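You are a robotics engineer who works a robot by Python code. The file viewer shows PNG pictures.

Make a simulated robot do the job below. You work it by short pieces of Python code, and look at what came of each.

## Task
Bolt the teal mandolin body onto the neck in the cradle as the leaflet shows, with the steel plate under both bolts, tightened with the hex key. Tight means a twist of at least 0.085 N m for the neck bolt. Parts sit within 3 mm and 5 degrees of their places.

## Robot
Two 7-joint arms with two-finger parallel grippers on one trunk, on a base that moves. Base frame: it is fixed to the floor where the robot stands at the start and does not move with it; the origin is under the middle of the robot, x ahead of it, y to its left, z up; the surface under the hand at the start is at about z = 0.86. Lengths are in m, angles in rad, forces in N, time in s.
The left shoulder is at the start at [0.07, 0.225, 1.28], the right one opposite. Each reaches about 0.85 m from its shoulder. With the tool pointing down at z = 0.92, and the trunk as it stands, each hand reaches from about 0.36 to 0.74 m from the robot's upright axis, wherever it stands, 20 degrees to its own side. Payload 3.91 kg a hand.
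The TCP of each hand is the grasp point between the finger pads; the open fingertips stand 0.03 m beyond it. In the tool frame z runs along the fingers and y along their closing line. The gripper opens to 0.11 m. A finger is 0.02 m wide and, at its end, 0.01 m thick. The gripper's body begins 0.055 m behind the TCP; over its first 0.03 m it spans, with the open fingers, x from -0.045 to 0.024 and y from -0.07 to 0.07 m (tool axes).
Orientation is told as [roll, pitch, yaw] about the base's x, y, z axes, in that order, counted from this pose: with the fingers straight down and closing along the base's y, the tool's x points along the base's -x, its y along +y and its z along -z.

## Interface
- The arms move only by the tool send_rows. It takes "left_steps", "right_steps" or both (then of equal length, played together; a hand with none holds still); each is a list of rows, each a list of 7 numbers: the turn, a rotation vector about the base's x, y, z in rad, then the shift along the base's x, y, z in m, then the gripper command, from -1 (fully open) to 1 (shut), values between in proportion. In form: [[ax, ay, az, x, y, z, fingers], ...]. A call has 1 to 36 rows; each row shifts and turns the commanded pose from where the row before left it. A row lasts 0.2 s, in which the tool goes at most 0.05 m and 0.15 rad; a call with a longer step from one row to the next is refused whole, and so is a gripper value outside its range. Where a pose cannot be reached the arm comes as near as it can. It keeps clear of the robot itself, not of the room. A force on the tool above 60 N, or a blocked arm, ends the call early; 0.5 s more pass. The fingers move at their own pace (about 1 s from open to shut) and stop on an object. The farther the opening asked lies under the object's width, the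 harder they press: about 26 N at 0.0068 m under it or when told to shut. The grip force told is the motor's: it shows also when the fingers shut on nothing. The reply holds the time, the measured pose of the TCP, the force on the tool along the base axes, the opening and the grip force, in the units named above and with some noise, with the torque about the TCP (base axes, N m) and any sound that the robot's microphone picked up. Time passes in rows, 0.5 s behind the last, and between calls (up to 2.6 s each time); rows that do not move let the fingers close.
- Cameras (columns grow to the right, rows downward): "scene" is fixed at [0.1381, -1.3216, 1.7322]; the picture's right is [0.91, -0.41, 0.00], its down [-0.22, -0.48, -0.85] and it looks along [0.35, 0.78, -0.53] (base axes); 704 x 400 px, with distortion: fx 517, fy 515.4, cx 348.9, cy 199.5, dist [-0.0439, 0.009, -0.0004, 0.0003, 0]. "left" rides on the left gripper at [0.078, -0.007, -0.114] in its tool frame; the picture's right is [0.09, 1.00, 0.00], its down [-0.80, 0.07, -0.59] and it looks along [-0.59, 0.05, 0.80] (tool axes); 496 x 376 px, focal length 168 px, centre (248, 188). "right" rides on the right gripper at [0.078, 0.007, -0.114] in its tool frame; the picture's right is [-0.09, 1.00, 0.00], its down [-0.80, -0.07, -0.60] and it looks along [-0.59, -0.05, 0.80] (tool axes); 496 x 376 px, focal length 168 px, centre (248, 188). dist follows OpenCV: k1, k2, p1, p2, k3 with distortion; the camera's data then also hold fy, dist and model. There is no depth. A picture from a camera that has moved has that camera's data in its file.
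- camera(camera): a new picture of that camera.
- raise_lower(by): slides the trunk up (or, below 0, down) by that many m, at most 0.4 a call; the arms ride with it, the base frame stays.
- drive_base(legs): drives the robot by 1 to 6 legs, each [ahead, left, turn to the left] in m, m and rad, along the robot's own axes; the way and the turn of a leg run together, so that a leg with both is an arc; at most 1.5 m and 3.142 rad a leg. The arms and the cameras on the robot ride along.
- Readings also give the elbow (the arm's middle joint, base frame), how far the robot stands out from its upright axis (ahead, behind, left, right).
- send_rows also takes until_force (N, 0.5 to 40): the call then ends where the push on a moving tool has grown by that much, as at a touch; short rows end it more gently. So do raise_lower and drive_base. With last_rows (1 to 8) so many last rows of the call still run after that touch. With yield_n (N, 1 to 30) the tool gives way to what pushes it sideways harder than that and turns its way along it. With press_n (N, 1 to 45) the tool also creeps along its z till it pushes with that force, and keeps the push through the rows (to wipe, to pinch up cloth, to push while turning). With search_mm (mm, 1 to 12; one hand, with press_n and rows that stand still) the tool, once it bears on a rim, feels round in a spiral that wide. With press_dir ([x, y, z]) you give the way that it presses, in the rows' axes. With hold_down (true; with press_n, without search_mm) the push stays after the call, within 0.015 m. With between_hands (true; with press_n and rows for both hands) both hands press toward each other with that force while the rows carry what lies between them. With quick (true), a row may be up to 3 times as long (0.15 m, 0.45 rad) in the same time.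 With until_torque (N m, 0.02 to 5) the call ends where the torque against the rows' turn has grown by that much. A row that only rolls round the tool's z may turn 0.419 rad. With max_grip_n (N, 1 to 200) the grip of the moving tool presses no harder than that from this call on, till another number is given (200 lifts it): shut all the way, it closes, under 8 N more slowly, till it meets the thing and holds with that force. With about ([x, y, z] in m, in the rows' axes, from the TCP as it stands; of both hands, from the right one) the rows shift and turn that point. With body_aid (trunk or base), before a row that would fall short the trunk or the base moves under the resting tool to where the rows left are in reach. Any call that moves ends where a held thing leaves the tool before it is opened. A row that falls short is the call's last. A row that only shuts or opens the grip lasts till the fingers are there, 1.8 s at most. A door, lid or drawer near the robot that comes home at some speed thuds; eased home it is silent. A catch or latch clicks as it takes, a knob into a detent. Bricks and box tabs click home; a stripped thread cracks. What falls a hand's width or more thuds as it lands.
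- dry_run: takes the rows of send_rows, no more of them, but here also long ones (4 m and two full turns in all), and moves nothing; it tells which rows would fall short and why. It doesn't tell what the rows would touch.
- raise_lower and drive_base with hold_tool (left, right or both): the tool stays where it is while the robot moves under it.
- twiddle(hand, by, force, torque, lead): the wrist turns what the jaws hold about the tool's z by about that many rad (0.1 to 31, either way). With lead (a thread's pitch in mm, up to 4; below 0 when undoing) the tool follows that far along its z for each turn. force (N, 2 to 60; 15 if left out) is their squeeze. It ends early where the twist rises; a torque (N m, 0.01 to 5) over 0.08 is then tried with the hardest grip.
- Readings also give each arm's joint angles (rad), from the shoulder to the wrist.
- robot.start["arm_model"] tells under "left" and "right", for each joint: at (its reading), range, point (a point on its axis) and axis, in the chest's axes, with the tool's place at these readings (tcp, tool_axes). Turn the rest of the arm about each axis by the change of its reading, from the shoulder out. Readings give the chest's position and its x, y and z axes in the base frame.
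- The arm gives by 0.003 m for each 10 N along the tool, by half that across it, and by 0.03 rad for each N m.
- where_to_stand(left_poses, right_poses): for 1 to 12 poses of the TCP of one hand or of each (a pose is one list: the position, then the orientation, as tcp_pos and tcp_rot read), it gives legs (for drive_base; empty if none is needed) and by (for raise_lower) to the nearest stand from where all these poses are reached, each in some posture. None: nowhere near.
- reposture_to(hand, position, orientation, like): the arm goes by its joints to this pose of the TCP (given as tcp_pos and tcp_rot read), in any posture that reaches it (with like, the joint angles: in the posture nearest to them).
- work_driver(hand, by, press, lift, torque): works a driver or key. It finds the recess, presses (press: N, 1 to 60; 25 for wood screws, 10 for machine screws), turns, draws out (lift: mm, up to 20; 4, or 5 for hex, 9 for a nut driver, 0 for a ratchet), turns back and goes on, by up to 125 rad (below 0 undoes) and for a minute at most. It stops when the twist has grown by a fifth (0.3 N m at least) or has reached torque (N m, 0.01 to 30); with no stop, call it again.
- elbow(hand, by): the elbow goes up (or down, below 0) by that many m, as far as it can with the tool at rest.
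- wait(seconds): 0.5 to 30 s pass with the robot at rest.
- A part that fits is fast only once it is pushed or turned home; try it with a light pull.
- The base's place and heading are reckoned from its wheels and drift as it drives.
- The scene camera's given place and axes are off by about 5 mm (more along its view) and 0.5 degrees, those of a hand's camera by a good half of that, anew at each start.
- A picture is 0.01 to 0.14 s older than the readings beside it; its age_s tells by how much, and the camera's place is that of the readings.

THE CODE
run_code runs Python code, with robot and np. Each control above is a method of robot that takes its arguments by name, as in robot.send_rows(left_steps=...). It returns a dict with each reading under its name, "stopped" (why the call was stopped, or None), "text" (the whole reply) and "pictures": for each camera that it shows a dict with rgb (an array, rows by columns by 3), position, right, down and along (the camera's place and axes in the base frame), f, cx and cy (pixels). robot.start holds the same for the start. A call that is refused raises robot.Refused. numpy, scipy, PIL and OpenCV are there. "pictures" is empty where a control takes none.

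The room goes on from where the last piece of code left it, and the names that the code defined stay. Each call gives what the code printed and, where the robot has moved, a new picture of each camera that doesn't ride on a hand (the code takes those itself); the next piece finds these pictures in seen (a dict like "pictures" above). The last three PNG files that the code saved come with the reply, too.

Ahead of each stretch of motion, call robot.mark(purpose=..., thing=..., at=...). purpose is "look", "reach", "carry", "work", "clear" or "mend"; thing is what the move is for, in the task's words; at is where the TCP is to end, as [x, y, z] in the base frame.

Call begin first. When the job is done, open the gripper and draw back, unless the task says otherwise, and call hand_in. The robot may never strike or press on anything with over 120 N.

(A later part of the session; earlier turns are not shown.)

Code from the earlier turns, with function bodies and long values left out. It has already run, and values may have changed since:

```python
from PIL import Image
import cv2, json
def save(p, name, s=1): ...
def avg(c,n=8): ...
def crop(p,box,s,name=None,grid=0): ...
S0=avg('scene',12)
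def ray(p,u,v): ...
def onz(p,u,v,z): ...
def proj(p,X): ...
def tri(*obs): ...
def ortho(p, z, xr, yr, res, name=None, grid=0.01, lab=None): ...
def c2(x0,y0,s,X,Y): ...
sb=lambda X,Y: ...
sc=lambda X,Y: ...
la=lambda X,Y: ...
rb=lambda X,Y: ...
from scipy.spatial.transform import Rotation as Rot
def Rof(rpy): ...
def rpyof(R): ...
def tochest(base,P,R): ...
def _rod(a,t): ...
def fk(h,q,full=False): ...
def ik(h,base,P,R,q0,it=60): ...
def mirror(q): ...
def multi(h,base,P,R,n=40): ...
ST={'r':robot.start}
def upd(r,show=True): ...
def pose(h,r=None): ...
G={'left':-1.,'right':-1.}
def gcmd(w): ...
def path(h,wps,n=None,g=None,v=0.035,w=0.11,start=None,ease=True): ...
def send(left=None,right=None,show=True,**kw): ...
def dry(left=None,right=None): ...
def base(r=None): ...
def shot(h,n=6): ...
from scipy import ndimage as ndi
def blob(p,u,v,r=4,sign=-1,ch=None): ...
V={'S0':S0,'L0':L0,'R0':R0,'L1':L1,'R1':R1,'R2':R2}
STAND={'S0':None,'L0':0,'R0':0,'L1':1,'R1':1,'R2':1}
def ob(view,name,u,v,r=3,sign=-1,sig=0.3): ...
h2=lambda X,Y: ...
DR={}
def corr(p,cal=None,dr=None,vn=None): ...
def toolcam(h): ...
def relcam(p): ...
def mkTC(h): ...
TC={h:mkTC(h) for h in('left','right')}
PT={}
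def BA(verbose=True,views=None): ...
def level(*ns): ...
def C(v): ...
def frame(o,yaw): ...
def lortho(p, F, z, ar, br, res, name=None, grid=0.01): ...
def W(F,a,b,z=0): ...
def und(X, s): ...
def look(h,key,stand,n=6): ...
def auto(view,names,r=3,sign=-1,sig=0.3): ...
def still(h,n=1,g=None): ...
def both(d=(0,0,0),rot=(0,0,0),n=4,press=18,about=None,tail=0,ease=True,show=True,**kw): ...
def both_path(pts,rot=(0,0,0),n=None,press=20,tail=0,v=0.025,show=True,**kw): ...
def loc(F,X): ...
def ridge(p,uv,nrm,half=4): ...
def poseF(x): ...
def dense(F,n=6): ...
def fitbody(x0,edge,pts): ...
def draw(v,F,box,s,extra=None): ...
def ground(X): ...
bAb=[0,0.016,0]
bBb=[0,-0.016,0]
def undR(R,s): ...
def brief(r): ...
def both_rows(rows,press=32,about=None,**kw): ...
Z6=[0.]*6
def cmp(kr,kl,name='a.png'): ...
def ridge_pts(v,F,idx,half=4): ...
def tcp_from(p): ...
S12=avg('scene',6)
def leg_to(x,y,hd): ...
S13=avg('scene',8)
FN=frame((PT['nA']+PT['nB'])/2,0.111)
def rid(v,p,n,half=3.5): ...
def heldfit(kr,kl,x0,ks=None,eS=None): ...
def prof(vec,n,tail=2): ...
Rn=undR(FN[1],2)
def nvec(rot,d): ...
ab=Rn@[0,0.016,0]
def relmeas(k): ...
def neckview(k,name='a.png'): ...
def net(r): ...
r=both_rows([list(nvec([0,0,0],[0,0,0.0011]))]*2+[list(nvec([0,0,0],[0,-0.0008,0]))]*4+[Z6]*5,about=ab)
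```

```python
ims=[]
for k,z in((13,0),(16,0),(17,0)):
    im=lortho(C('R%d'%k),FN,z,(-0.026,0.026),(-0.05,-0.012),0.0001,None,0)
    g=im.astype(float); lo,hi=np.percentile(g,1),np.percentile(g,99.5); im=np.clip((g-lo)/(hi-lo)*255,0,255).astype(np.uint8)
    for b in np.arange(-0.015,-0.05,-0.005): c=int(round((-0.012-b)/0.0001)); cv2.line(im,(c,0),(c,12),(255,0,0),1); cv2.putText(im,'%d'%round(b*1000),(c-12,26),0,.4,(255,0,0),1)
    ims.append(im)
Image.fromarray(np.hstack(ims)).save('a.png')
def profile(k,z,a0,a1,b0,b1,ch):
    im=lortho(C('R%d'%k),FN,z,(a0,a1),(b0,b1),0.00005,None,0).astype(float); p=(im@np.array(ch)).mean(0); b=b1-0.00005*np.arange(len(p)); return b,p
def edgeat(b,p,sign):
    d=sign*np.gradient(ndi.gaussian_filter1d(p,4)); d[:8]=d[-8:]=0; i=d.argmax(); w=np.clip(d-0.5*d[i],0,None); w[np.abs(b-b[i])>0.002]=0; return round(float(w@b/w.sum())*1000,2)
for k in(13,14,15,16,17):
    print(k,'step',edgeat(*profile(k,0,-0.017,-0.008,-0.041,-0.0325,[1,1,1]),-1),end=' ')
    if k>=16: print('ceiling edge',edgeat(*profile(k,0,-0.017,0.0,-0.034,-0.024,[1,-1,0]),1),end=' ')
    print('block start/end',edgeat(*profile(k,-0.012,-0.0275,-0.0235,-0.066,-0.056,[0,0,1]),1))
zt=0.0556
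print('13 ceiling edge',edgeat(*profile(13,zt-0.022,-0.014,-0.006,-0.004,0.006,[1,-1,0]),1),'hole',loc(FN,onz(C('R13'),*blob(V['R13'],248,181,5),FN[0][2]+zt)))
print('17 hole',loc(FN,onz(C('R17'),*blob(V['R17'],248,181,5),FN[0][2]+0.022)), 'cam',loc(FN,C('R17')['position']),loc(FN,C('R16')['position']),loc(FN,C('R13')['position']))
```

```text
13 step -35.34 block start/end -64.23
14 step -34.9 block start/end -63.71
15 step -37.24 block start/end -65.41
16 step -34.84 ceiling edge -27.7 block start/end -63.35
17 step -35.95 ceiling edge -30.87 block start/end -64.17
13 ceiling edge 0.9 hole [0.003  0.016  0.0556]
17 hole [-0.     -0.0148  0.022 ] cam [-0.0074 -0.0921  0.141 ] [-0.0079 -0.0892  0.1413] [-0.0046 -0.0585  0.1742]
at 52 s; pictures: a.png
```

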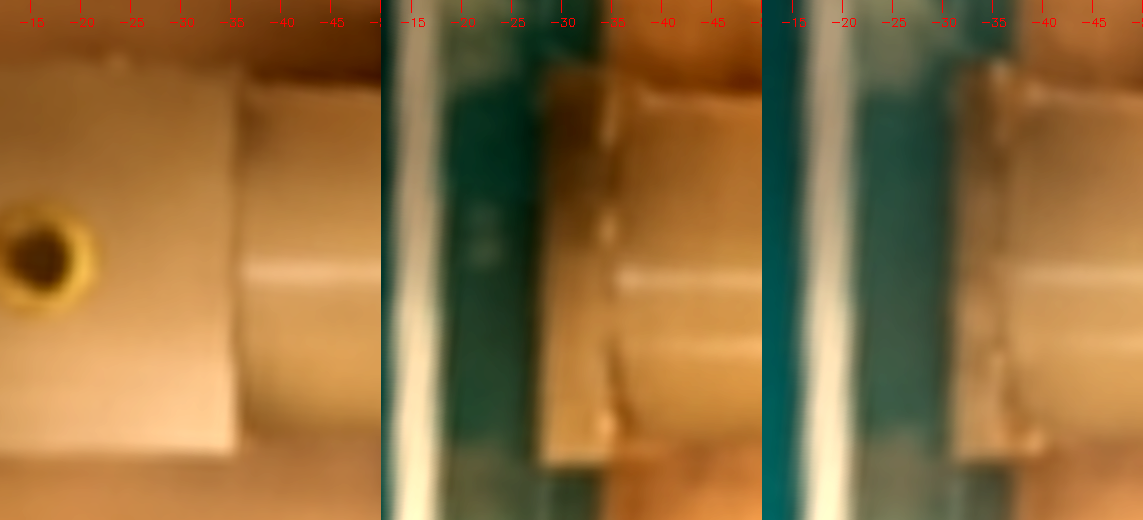

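```python
r=both_rows([list(nvec([0,0,0],[0,-0.0006,0]))]*2+[Z6]*4,about=ab); net(r)
look('right','R18',2)
def gap(k): 
    s_=edgeat(*profile(k,0,-0.017,-0.008,-0.041,-0.0325,[1,1,1]),-1); c=edgeat(*profile(k,0,-0.017,0.0,-0.0355,-0.024,[1,-1,0]),1); print('step',s_,'ceiling',c,'offset',round(c-s_-4.24,2),'block',edgeat(*profile(k,-0.012,-0.0275,-0.0235,-0.068,-0.056,[0,0,1]),1))
gap(18); neckview(18)
```

```text
t 53.4 stopped None
left [0.4005, 0.065, 0.9376] [-0.007, 0.016, -1.461] F [-3.14, 33.59, -0.44] T [-0.05, 0.13, -0.1] open 0.1098 0.4
right [0.4308, -0.2079, 0.9428] [0.003, 0.027, 1.674] F [2.2, -29.82, -2.14] T [-0.19, -0.01, 0.24] open 0.0889 25.0
net force in neck frame [-0.5231  3.85   -2.58  ]
step -37.19 ceiling -32.4 offset 0.55 block -64.71
at 53 s; pictures: scene, a.png
```

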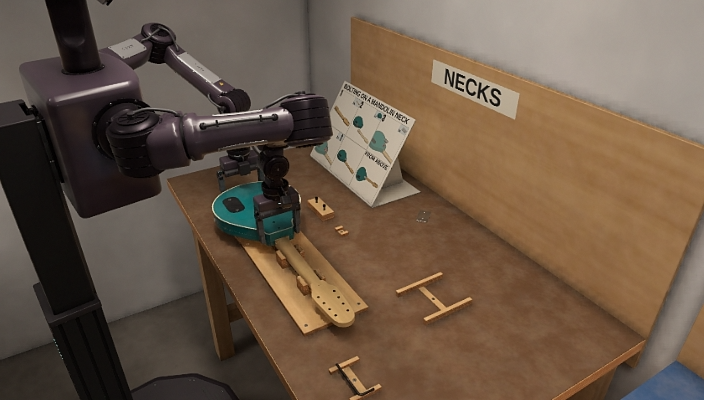

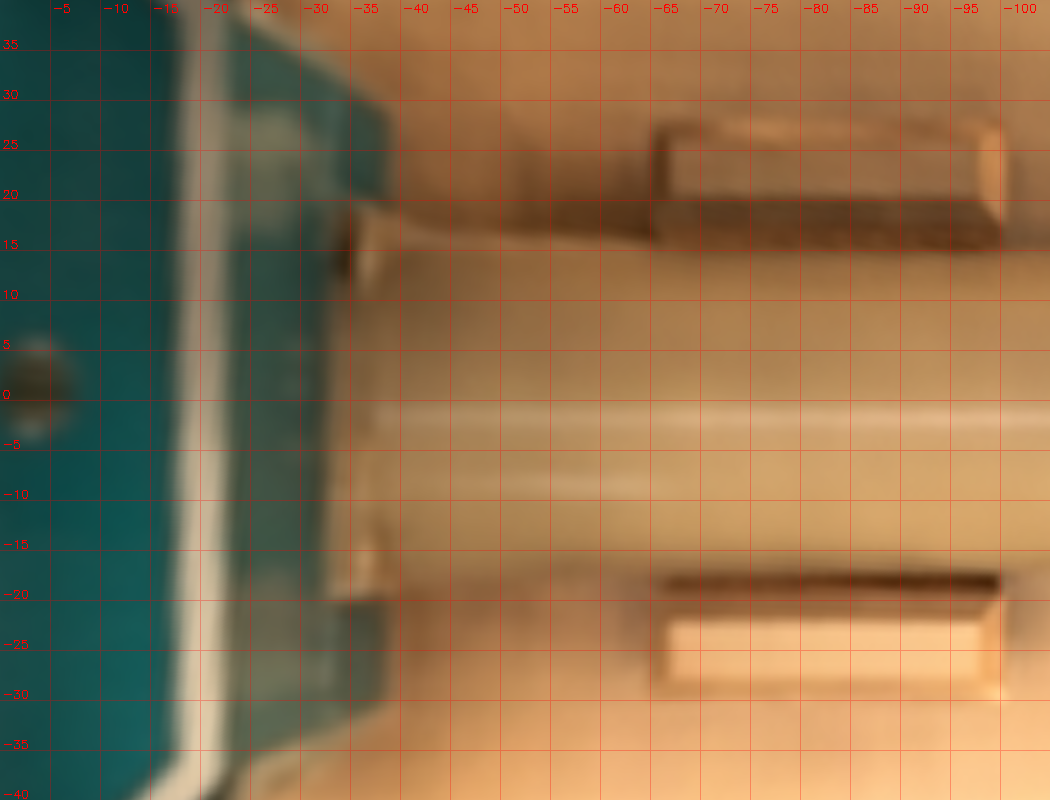

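```python
robot.mark(purpose='clear',thing='teal mandolin body',at=[0.425,-0.13,1.03])
r=both_rows([list(nvec([0,0,0],[0,0.0004,-0.001]))]*2+[Z6]*6,press=1,about=ab); net(r)
look('right','R19',2); gap(19)
```

```text
t 55.1 stopped None
left [0.4019, 0.0652, 0.9379] [0.004, -0.001, -1.466] F [0.67, 1.8, -0.46] T [0.02, 0.02, 0.11] open 0.1098 0.0
right [0.4313, -0.2095, 0.9421] [0.002, 0.002, 1.668] F [-0.51, -1.9, -4.2] T [-0.14, 0.07, 0.03] open 0.0885 25.3
net force in neck frame [ 0.1481 -0.1169 -4.66  ]
step -36.24 ceiling -31.24 offset 0.76 block -63.3
at 55 s; pictures: scene
```

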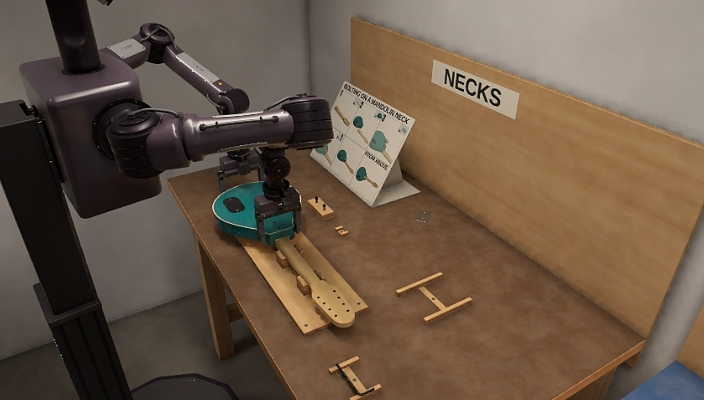

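```python
crop(V['L12'],(405,90,490,160),12,'a.png',5)
im=np.hstack([crop(S0,(20,220,140,400),4,grid=20),crop(S13,(20,220,140,400),4,grid=20),crop(S12,(100,220,220,400),4,grid=20)]); Image.fromarray(im).save('b.png')
FP0=frame([0.888,-0.212,0.8625],0.86-np.pi/2)
Image.fromarray(np.hstack([lortho(C(k),FP0,0,(-0.04,0.04),(-0.045,0.045),0.0002) for k in('L12','L8','S0')])).save('c.png')
```

```text
at 55 s; pictures: a.png, b.png, c.png
```

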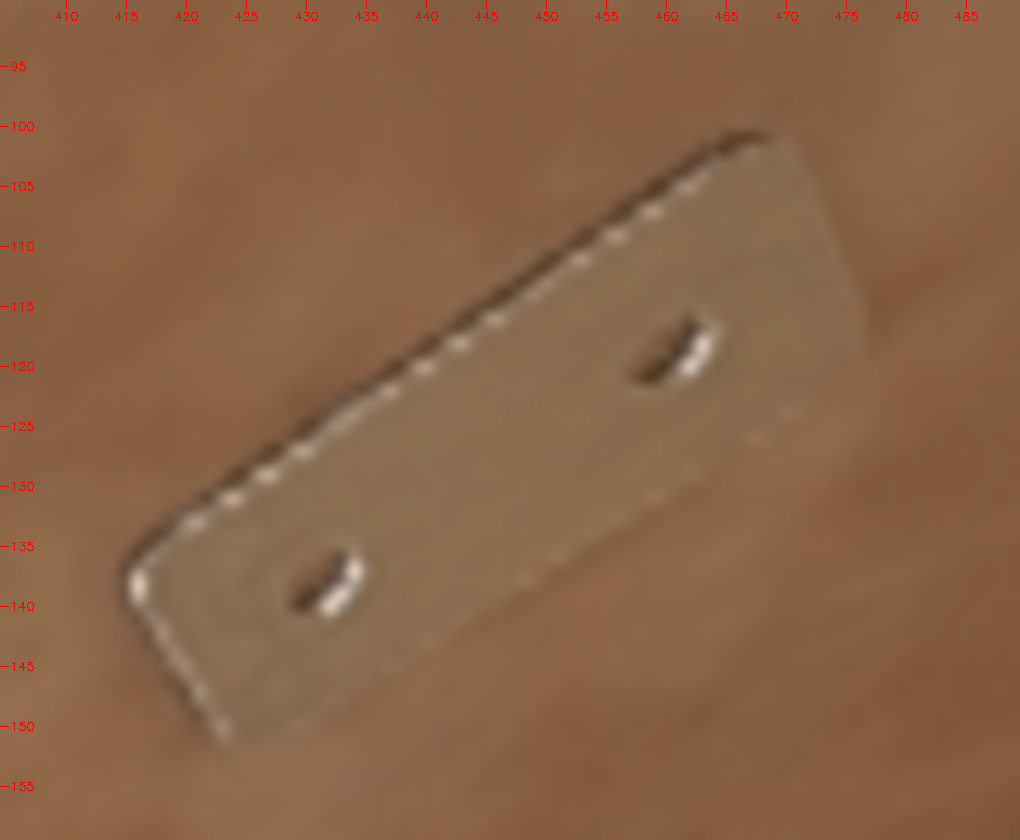

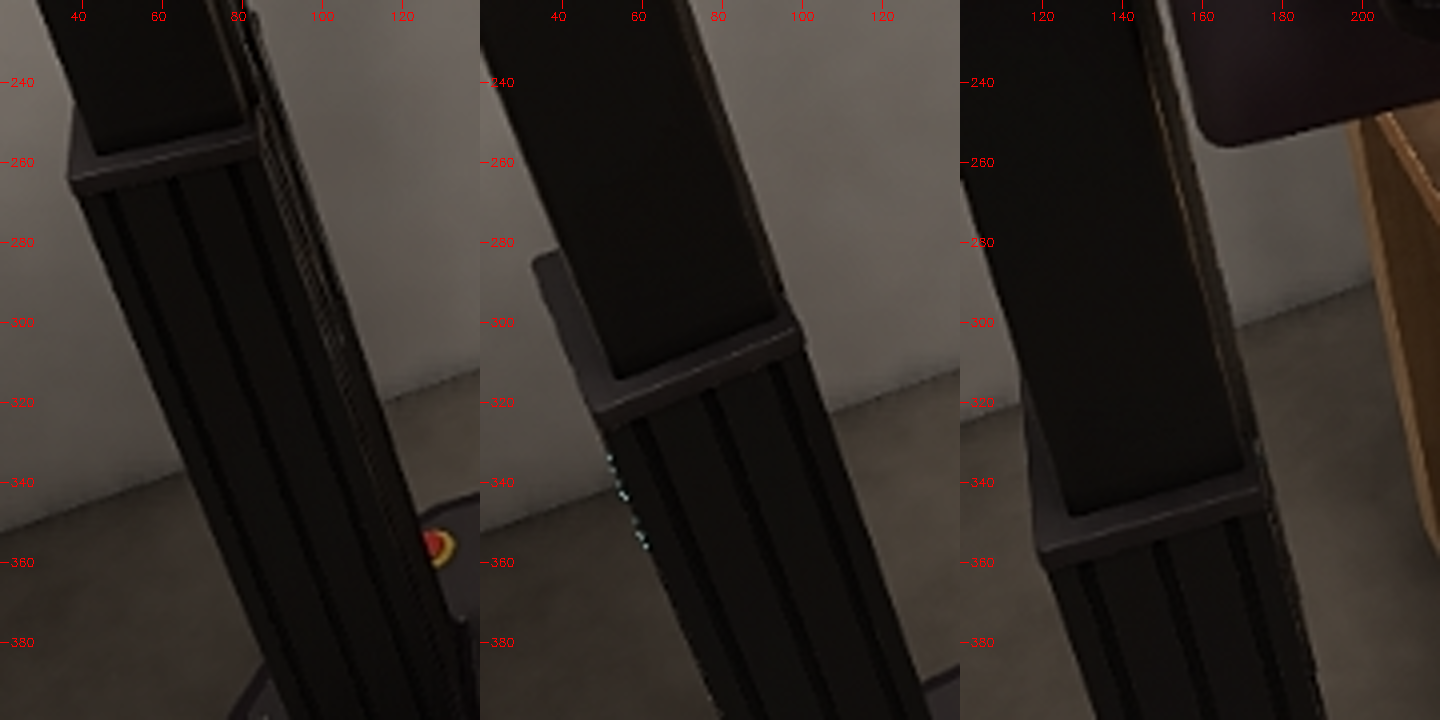

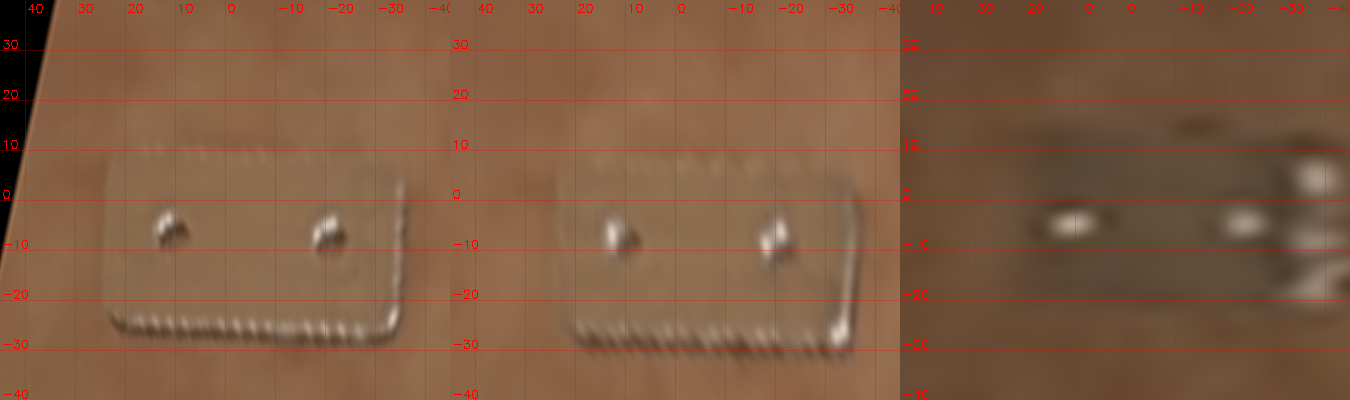

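```python
def inrobot(v,b):
    q=dict(C(v)); Rz=_rod([0,0,1],-b[2]); q['position']=Rz@(q['position']-[b[0],b[1],0])
    for k in('right','down','along'): q[k]=Rz@q[k]
    return q
print('collar corner',tri((inrobot('S0',(-0.004,0.002,0.002)),83.5,253),(inrobot('S13',(0.008,-0.202,0.245)),99,301.5),(inrobot('S12',(0.169,-0.4076,-0.005)),174,340.5)))
FP=frame(W(FP0,-0.0075,-0.005),0.82-np.pi/2); print(FP[0])
print(ST['r']['chest position'],base())
qR=ST['r']['right_joint angles']; qL=ST['r']['left_joint angles']
for fw in(0.21,0.23,0.25):
    b_=(0.008+fw*np.cos(0.245),-0.202+fw*np.sin(0.245),0.245,1.33)
    print(fw,[np.round(ik('right',b_,[0.879,-0.211,z],Rof([0,0,0.82]),qR)[1:],3) for z in(0.97,0.888)],fk('right',ik('right',b_,[0.879,-0.211,0.888],Rof([0,0,0.82]),qR)[0],True)[2][3],ik('right',b_,[0.879,-0.211,0.888],Rof([0,0,0.82]),qR)[0])
```

```text
collar corner (array([-0.0524, -0.0654,  0.9091]), [0.001, 0.0012, 0.0012])
[ 0.8791 -0.2109  0.8625]
[0.0166, -0.1981, 1.3278] (0.0082, -0.2021, 0.245, 1.3278)
0.21 [array([0.   , 0.351]), array([0.   , 0.401])] [ 0.3572 -0.2539 -0.065 ] [ 1.3827  0.1585 -2.1594  0.527  -1.0646  0.4143  1.5284]
0.23 [array([0.   , 0.369]), array([0.   , 0.413])] [ 0.3541 -0.2894 -0.0513] [ 1.4231  0.2803 -2.1055  0.7656 -1.0527  0.2982  1.5987]
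0.25 [array([0.  , 0.38]), array([0.   , 0.424])] [ 0.3486 -0.3141 -0.0434] [ 1.4465  0.3663 -2.0857  0.9359 -1.0425  0.2248  1.6561]
at 55 s; pictures: none, as the robot has not moved
```

```python
PR,RRc=pose('right'); PL,RLc=pose('left'); fw=0.23*np.array([np.cos(0.245),np.sin(0.245),0])
preR=np.array([0.879,-0.211,0.975])-fw
G['right']=-1.
r1=still('right',3); l1=path('left',[(PL+Rn@[0,0.008,0],None)],n=3)
r2=path('right',[(PR+[0,0,0.05],None),(PR+[0.03,-0.01,0.065],Rof([0,0,1.55])),(preR,Rof([0,0,0.82]))],v=0.03)
for i,row in enumerate(r2):
    if i>=5: row[6]=gcmd(0.058)
l2=path('left',[(PL+Rn@[0,0.012,0.05],None),(PL+Rn@[0,0.012,0.095],None)],n=len(r2),start=(PL+Rn@[0,0.008,0],RLc))
dry(l1+l2,r1+r2)
robot.mark(purpose='clear',thing='teal mandolin body',at=[float(x) for x in preR])
r=send(l1+l2,r1+r2,show=False); brief(r)
S20=avg('scene',8); S20['cam']='scene'; V['S20']=S20; STAND['S20']=None
look('right','R20',2); look('left','L20',2); save(V['R20'],'a.png',2); crop(S20,(200,160,370,335),6,'b.png',10)
```

```text
every row is in reach
t 59.4 stopped None
left [0.3995, 0.0776, 1.0329] [0.006, -0.003, -1.467] F [-1.1, 0.0, 0.1] T [-0.03, -0.03, 0.01] open 0.1098 0.1
right [0.6569, -0.2661, 0.9778] [-0.001, -0.003, 0.82] F [-0.2, -0.8, 0.4] T [0.01, -0.03, 0.0] open 0.0576 0.0
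at 59 s; pictures: scene, a.png, b.png
```

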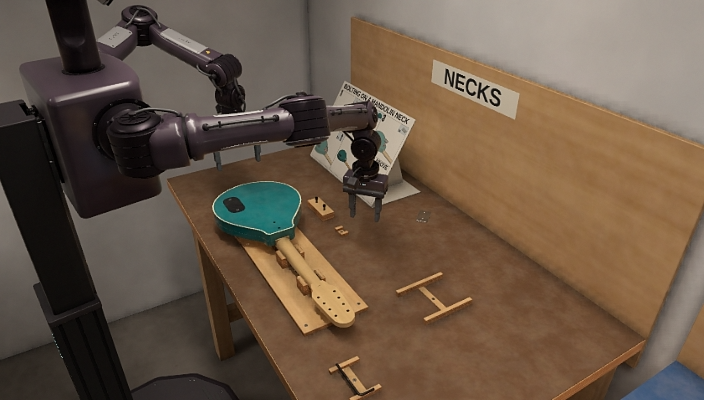

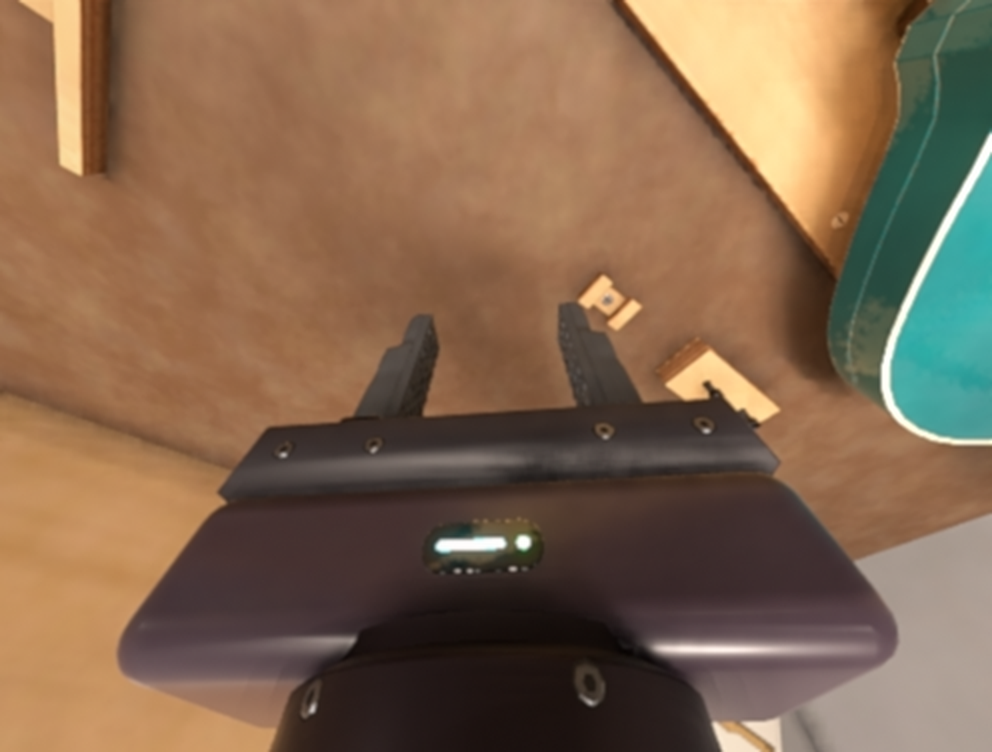

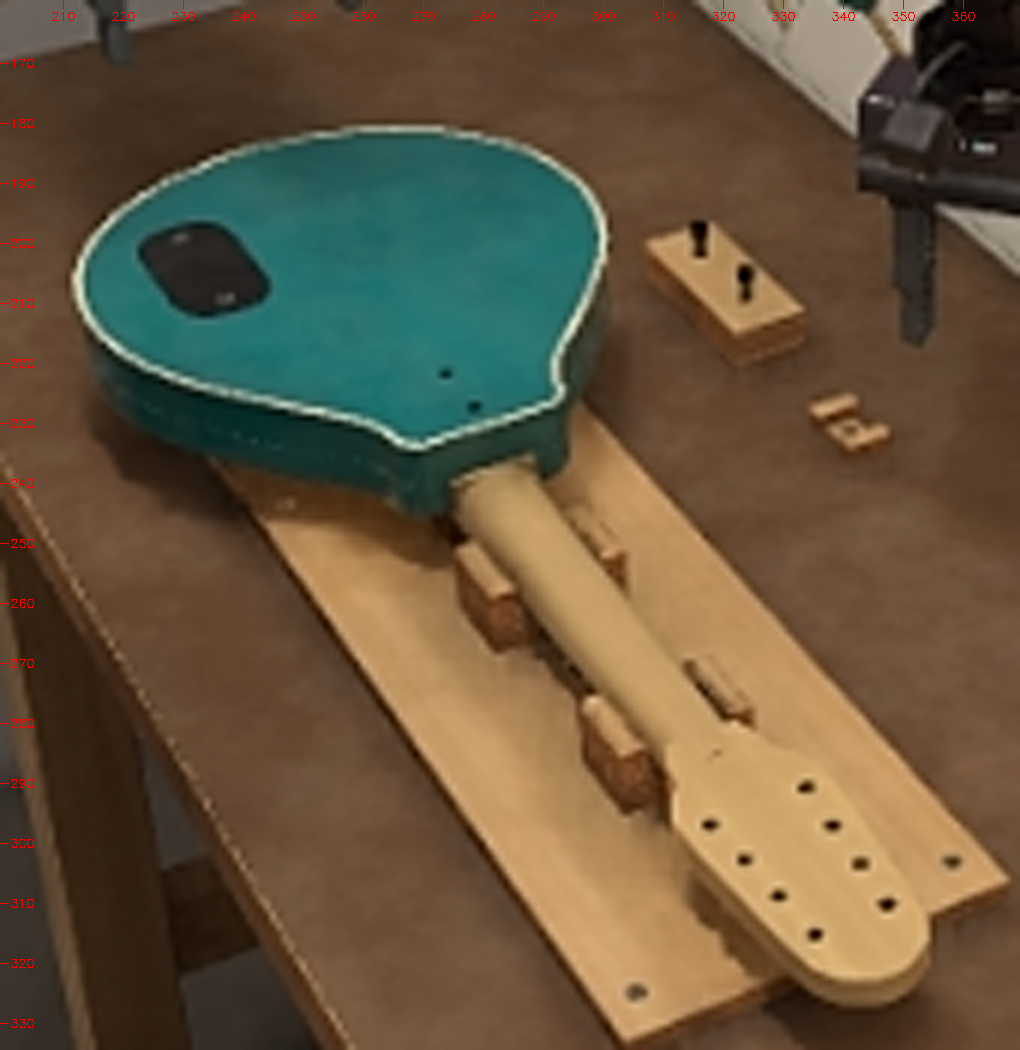

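```python
def scenecheck(k):
    q=C(k); d=[]
    for n in['h%d'%i for i in range(1,9)]+['s3','s4']:
        u,v=proj(q,PT[n])[0]; a=onz(q,*blob(V[k],u,v,3),PT[n][2]); d.append(loc(FN,a)-loc(FN,PT[n]))
    d=np.array(d)*1000; print(k,'head',d[:8].mean(0).round(2),'+-',d[:8].std(0).round(2),'board',d[8:].round(2).tolist())
for k in('S0','S8','S13','S20'): scenecheck(k)
q=C('S20')
for uv in[c2(200,160,6,446,373),c2(200,160,6,475,407)]: print(loc(FN,onz(q,*blob(S20,*uv,3),FN[0][2]+0.022)))
FS=frame(W(FN,0,0,0.022),0.111)
eS=ridge_pts('S20',FS,list(range(2,120,3)),3)
x,res=fitbody(np.r_[FS[0],0,0,0.111],{'S20':eS,'R20':[rid('R20',h2(*p),(1,0),5) for p in[(975,170),(940,240),(905,310),(886,385)]]},[('S20',bAb,blob(S20,*c2(200,160,6,446,373),3)),('S20',bBb,blob(S20,*c2(200,160,6,475,407),3))]); print(loc(FN,x[:3]),x[3:],res.round(1))
```

```text
S0 head [0.03 0.03 0.  ] +- [0.17 0.09 0.  ] board [[0.15, -0.38, 0.0], [-0.01, 0.0, 0.0]]
S8 head [-0.07  0.05 -0.  ] +- [0.18 0.08 0.  ] board [[0.09, -0.24, 0.0], [0.01, 0.0, 0.0]]
S13 head [-0.05  0.05  0.  ] +- [0.18 0.08 0.  ] board [[0.02, -0.37, 0.0], [-0.02, -0.03, 0.0]]
S20 head [-0.81 -1.51  0.  ] +- [0.2  0.36 0.  ] board [[0.05, -0.36, 0.0], [-0.0, -0.02, 0.0]]
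[0.0001 0.0138 0.022 ]
[ 0.0006 -0.017   0.022 ]
[0.0011 0.0005 0.0205] [-0.0008  0.0026  0.1066] [-0.2  0.1  0.2 -0.1 -0.1  0.2  0.  -0.1  0.2  0.1  0.2  0.3  0.4  0.2
  0.   0.   0.1 -0.  -0.1 -0.1 -0.  -0.   0.2 -0.   0.2  0.  -0.1 -0.
 -0.   0.2  0.1  0.2  0.1  0.   0.2 -0.   0.   0.1 -0.1 -0.   0.1 -0.1
 -0.1  0.2 -0.  -0.1 -0.   0.1]
at 59 s; pictures: none, as the robot has not moved
```

```python
robot.mark(purpose='reach',thing='steel plate',at=[0.879,-0.211,0.89])
r=upd(robot.drive_base(legs=[[0.23,0,0]]),False); brief(r); print(r['robot x, y, heading'])
DR[3]=DR[2].copy()
look('right','R21',3); look('left','L21',3); save(V['R21'],'a.png',2); save(V['L21'],'b.png',2)
lortho(C('R21'),FP,0,(-0.04,0.04),(-0.045,0.045),0.0001,'c.png');
```

```text
t 62.3 stopped None
left [0.6239, 0.1328, 1.0319] [0.003, -0.004, -1.468] F [-0.7, -0.3, -0.7] T [0.03, 0.0, -0.02] open 0.1098 0.2
right [0.8804, -0.2084, 0.9775] [-0.003, -0.004, 0.82] F [0.5, 0.1, 0.8] T [0.02, 0.0, 0.03] open 0.0576 0.1
[0.2326, -0.145, 0.247]
at 62 s; pictures: scene, a.png, b.png, c.png
```

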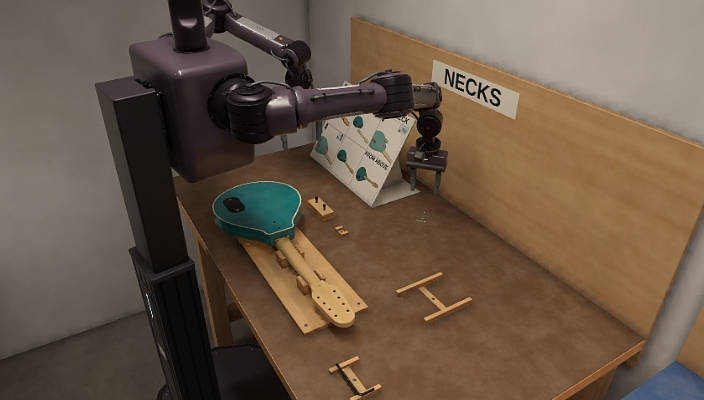

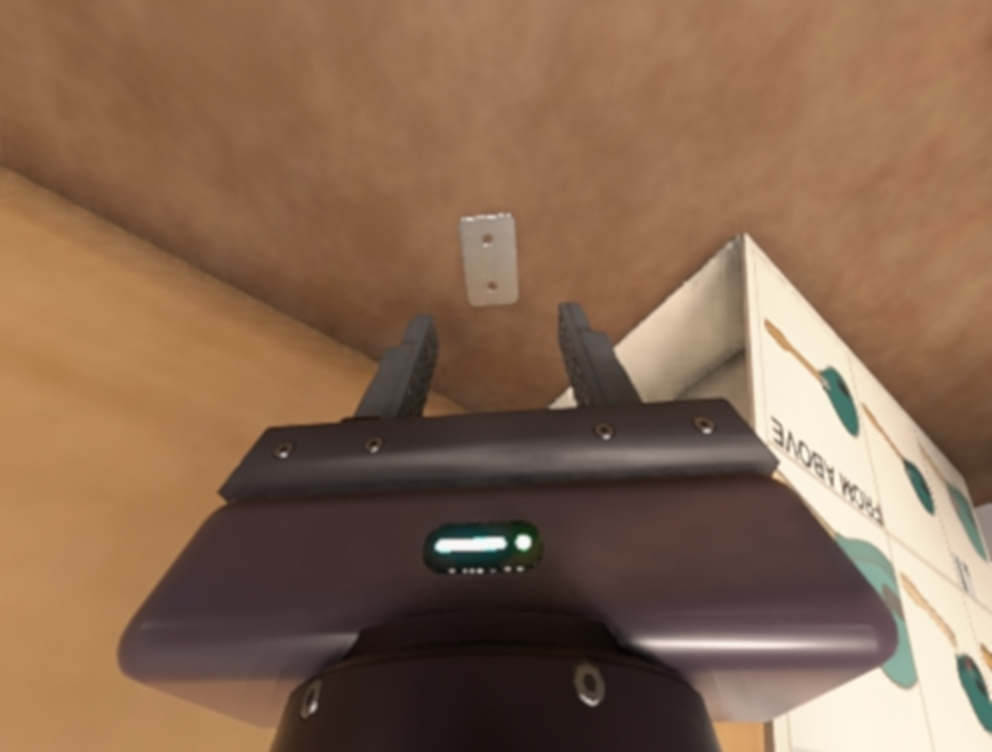

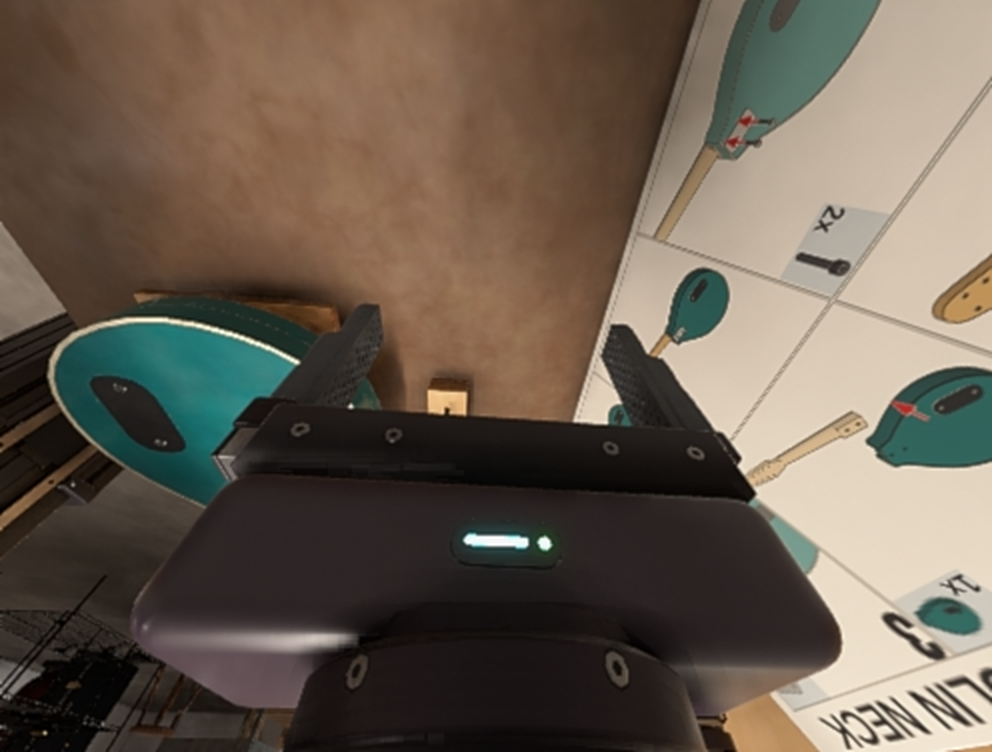

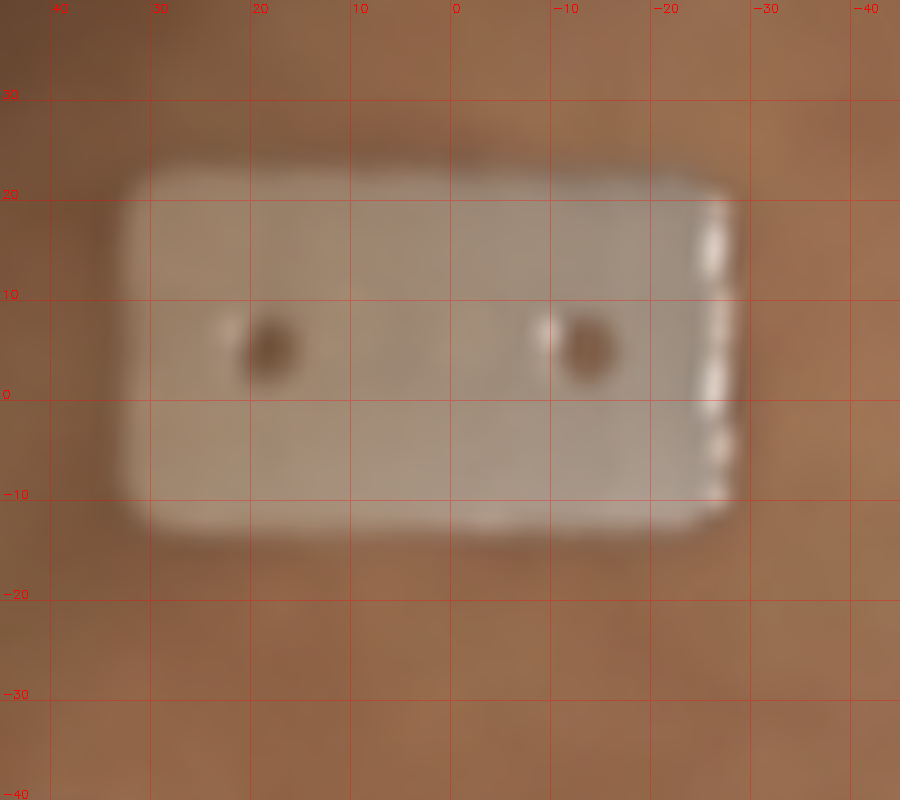

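```python
def tcpc(k):
    """TCP pose that belongs to the corrected camera of view k"""
    q=C(k); t=corr(TC[q['cam']]); Rc=np.array([q['right'],q['down'],q['along']]).T
    R=Rc@np.array([t['right'],t['down'],t['along']]); return np.array(q['position'])-R@t['position'],R
def delta_rows(h,dP,rv,n,g=None,ease=True):
    P,R=pose(h); return path(h,[(P+dP,Rot.from_rotvec(rv).as_matrix()@R)],n=n,g=g,ease=ease)
Pt,Rt=tcpc('R21'); pc=W(FP,0.0048,0.0025); Rg=Rof([0,0,0.815])
dP=pc+[0,0,0]-Pt; dP[2]=0.8895+0.008-pose('right')[0][2]; rv=Rot.from_matrix(Rg@Rt.T).as_rotvec(); print(Pt,dP,rv)
r=send(right=delta_rows('right',dP,rv,7,g=gcmd(0.05))+still('right',1,gcmd(0.05)),show=False); brief(r)
look('right','R22',3)
def toolortho(k,z,xr,yr,res,name=None,grid=0.005):
    # plane at tool z; picture up = tool +x (toward the camera), left = tool -y
    t=corr(TC[V[k]['cam']]); t['rgb']=V[k]['rgb']
    return lortho(t,(np.array([0,0,z]),np.diag([1.,-1,-1])),0,xr,yr,res,name,grid)
print('table in tool z',pose('right')[0][2]-0.862)
toolortho('R22',pose('right')[0][2]-0.862,(-0.04,0.04),(-0.04,0.04),0.0001,'a.png');
```

```text
[ 0.8823 -0.2075  0.9781] [ 0.002  -0.0048 -0.08  ] [-0.0002  0.0067 -0.0114]
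t 64.6 stopped None
left [0.6238, 0.1329, 1.0322] [0.003, -0.004, -1.468] F [-0.2, -0.3, -0.9] T [-0.01, 0.0, 0.01] open 0.1098 0.1
right [0.8818, -0.2151, 0.897] [-0.001, -0.002, 0.815] F [0.3, -0.2, 0.7] T [-0.05, -0.02, 0.01] open 0.0503 0.0
table in tool z 0.03500000000000003
at 65 s; pictures: scene, a.png
```

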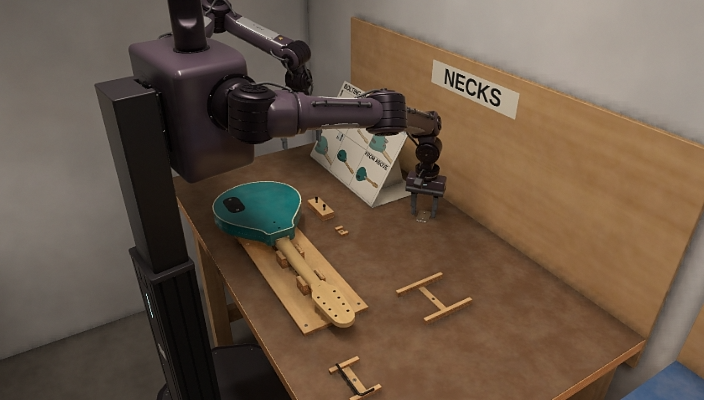

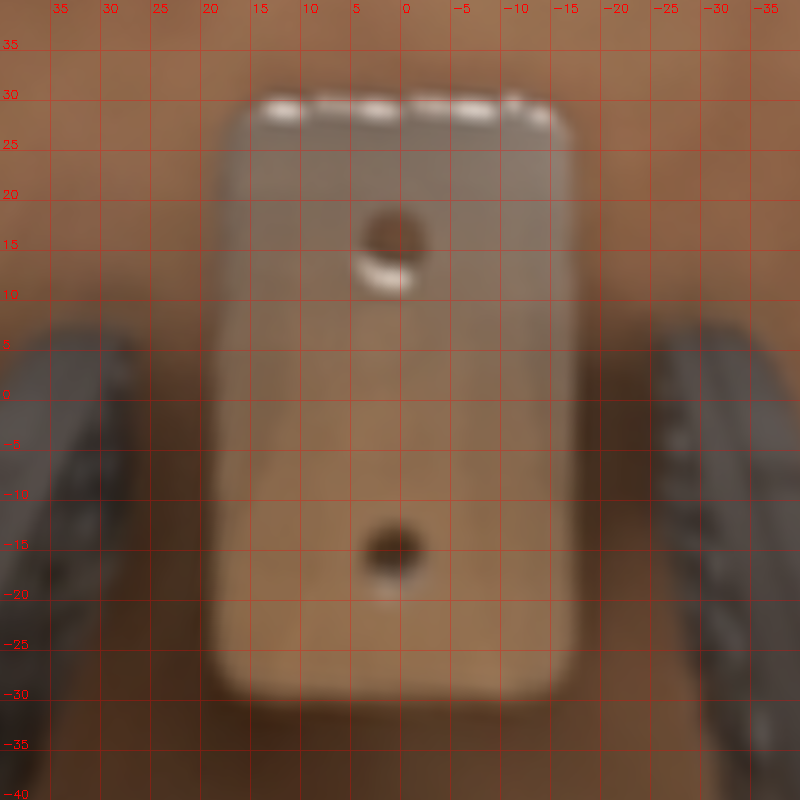

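```python
g=G['right']
r=send(right=[[0,0,0,0,0,-0.002,g]]*2+[[0,0,0,0,0,-0.0007,g]]*12,until_force=2.5,show=False); brief(r)
```

```text
t 67.0 stopped stopped in row 9 (right hand): the force on the tool changed by as much as was asked; the commanded pose now lies on the row's line, as far along as the tool got
left [0.6237, 0.1329, 1.0321] [0.003, -0.004, -1.468] F [0.4, -0.1, -0.7] T [0.0, -0.02, -0.01] open 0.1098 0.0
right [0.8824, -0.2129, 0.8902] [-0.001, -0.002, 0.815] F [-0.4, 0.2, 0.7] T [0.03, 0.03, -0.01] open 0.0508 0.3
  ! stopped in row 9 (right hand): the force on the tool changed by as much as was asked; the commanded pose now lies on the row's line, as far along as the tool got
at 67 s; pictures: scene
```

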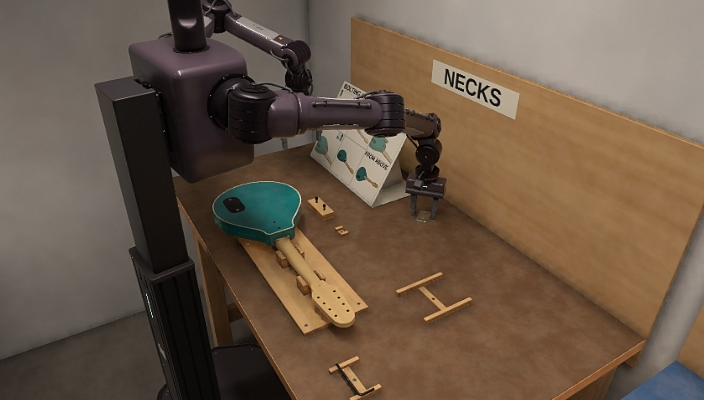

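```python
r=send(right=still('right',1,1.0),show=False); brief(r)
if 0.03<r['right_opening']<0.04:
    robot.mark(purpose='carry',thing='steel plate',at=[0.431,-0.189,0.97])
    r=send(right=[[0,0,0,0,0,0.003,1.0],[0,0,0,0,0,0.006,1.0],[0,0,0,0,0,0.008,1.0]],show=False); brief(r)
look('right','R23',3); toolortho('R23',0.0275,(-0.04,0.04),(-0.04,0.04),0.0001,'a.png'); crop(V['R23'],(200,115,300,200),10,'b.png',10);
```

```text
t 67.8 stopped None
left [0.6237, 0.1329, 1.0322] [0.003, -0.004, -1.468] F [0.32, 0.05, -0.22] T [0.01, 0.01, -0.02] open 0.1098 0.1
right [0.8821, -0.2127, 0.8901] [0.0, 0.0, 0.815] F [-0.15, 0.17, 0.07] T [0.02, -0.05, 0.0] open 0.035 26.0
t 68.7 stopped None
left [0.6237, 0.1329, 1.0322] [0.003, -0.004, -1.468] F [-0.5, -0.2, -0.1] T [0.03, 0.0, -0.04] open 0.1098 0.0
right [0.8816, -0.212, 0.9066] [0.0, 0.0, 0.815] F [-0.2, -0.5, -0.4] T [0.0, 0.0, 0.05] open 0.035 25.9
at 69 s; pictures: scene, a.png, b.png
```

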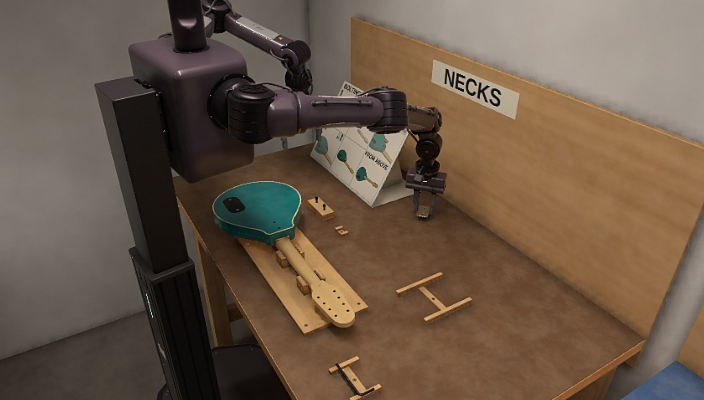

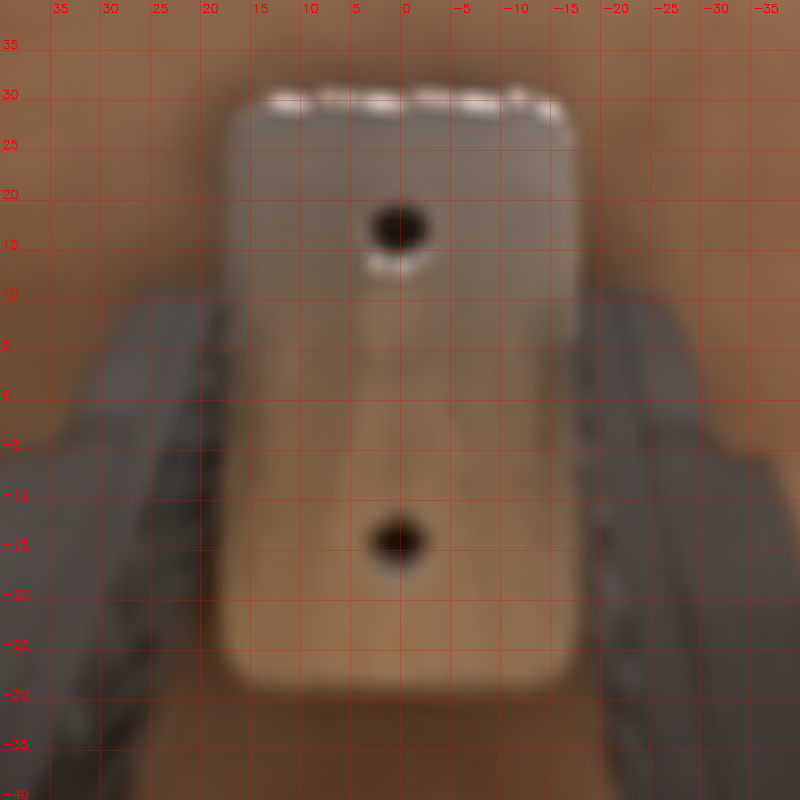

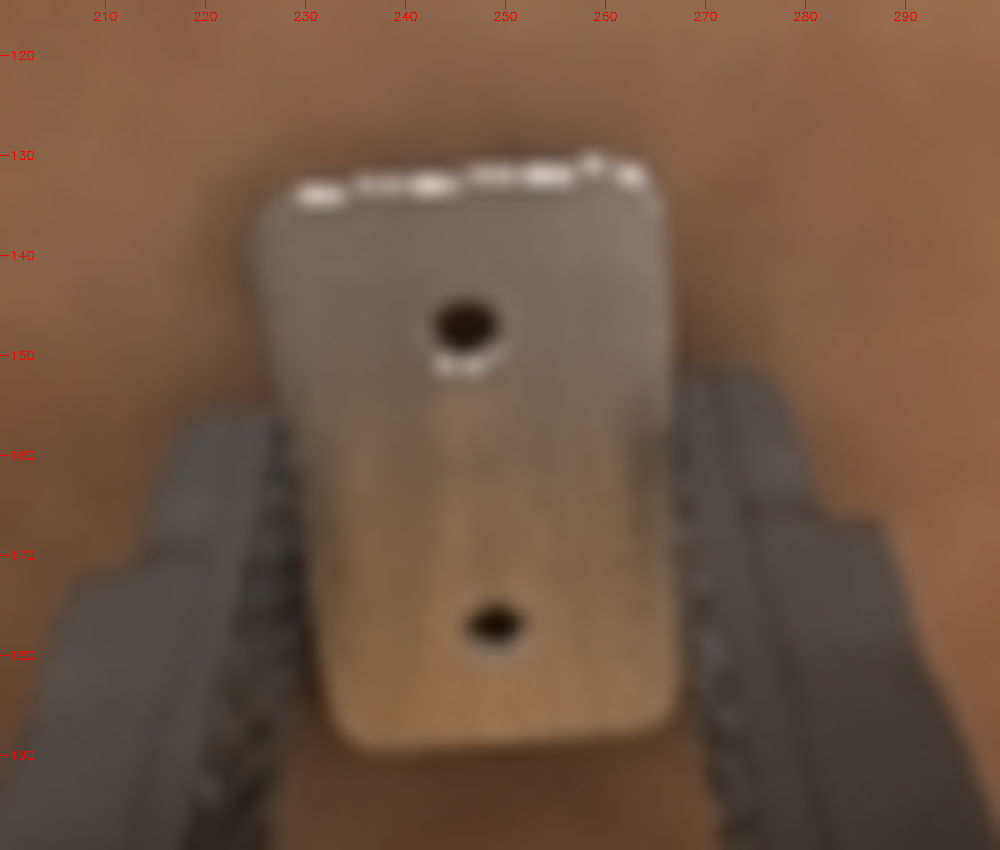

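```python
P,R=pose('right')
r=send(right=path('right',[(P+[-0.01,0,0.04],None),(P+[-0.07,0.01,0.10],Rof([0,0,1.1]))],v=0.03),show=False)
leg=leg_to(0.069,-0.310,base()[2]); print(leg)
r=upd(robot.drive_base(legs=[leg]),False); brief(r); print(r['robot x, y, heading'])
DR[4]=DR[3].copy()
look('right','R24',4); look('left','L24',4); save(V['R24'],'a.png',2); save(V['L24'],'b.png',2)
```

```text
[-0.1989766432104997, -0.1199927308493373, 0.0]
t 73.5 stopped None
left [0.4608, -0.0348, 1.0321] [0.004, -0.004, -1.468] F [0.8, -0.2, 0.0] T [0.02, 0.0, -0.02] open 0.1098 0.1
right [0.6452, -0.3712, 1.0078] [-0.001, -0.002, 1.098] F [-0.8, -0.2, -0.1] T [-0.01, -0.03, 0.0] open 0.035 26.2
[0.0682, -0.311, 0.243]
at 73 s; pictures: scene, a.png, b.png
```

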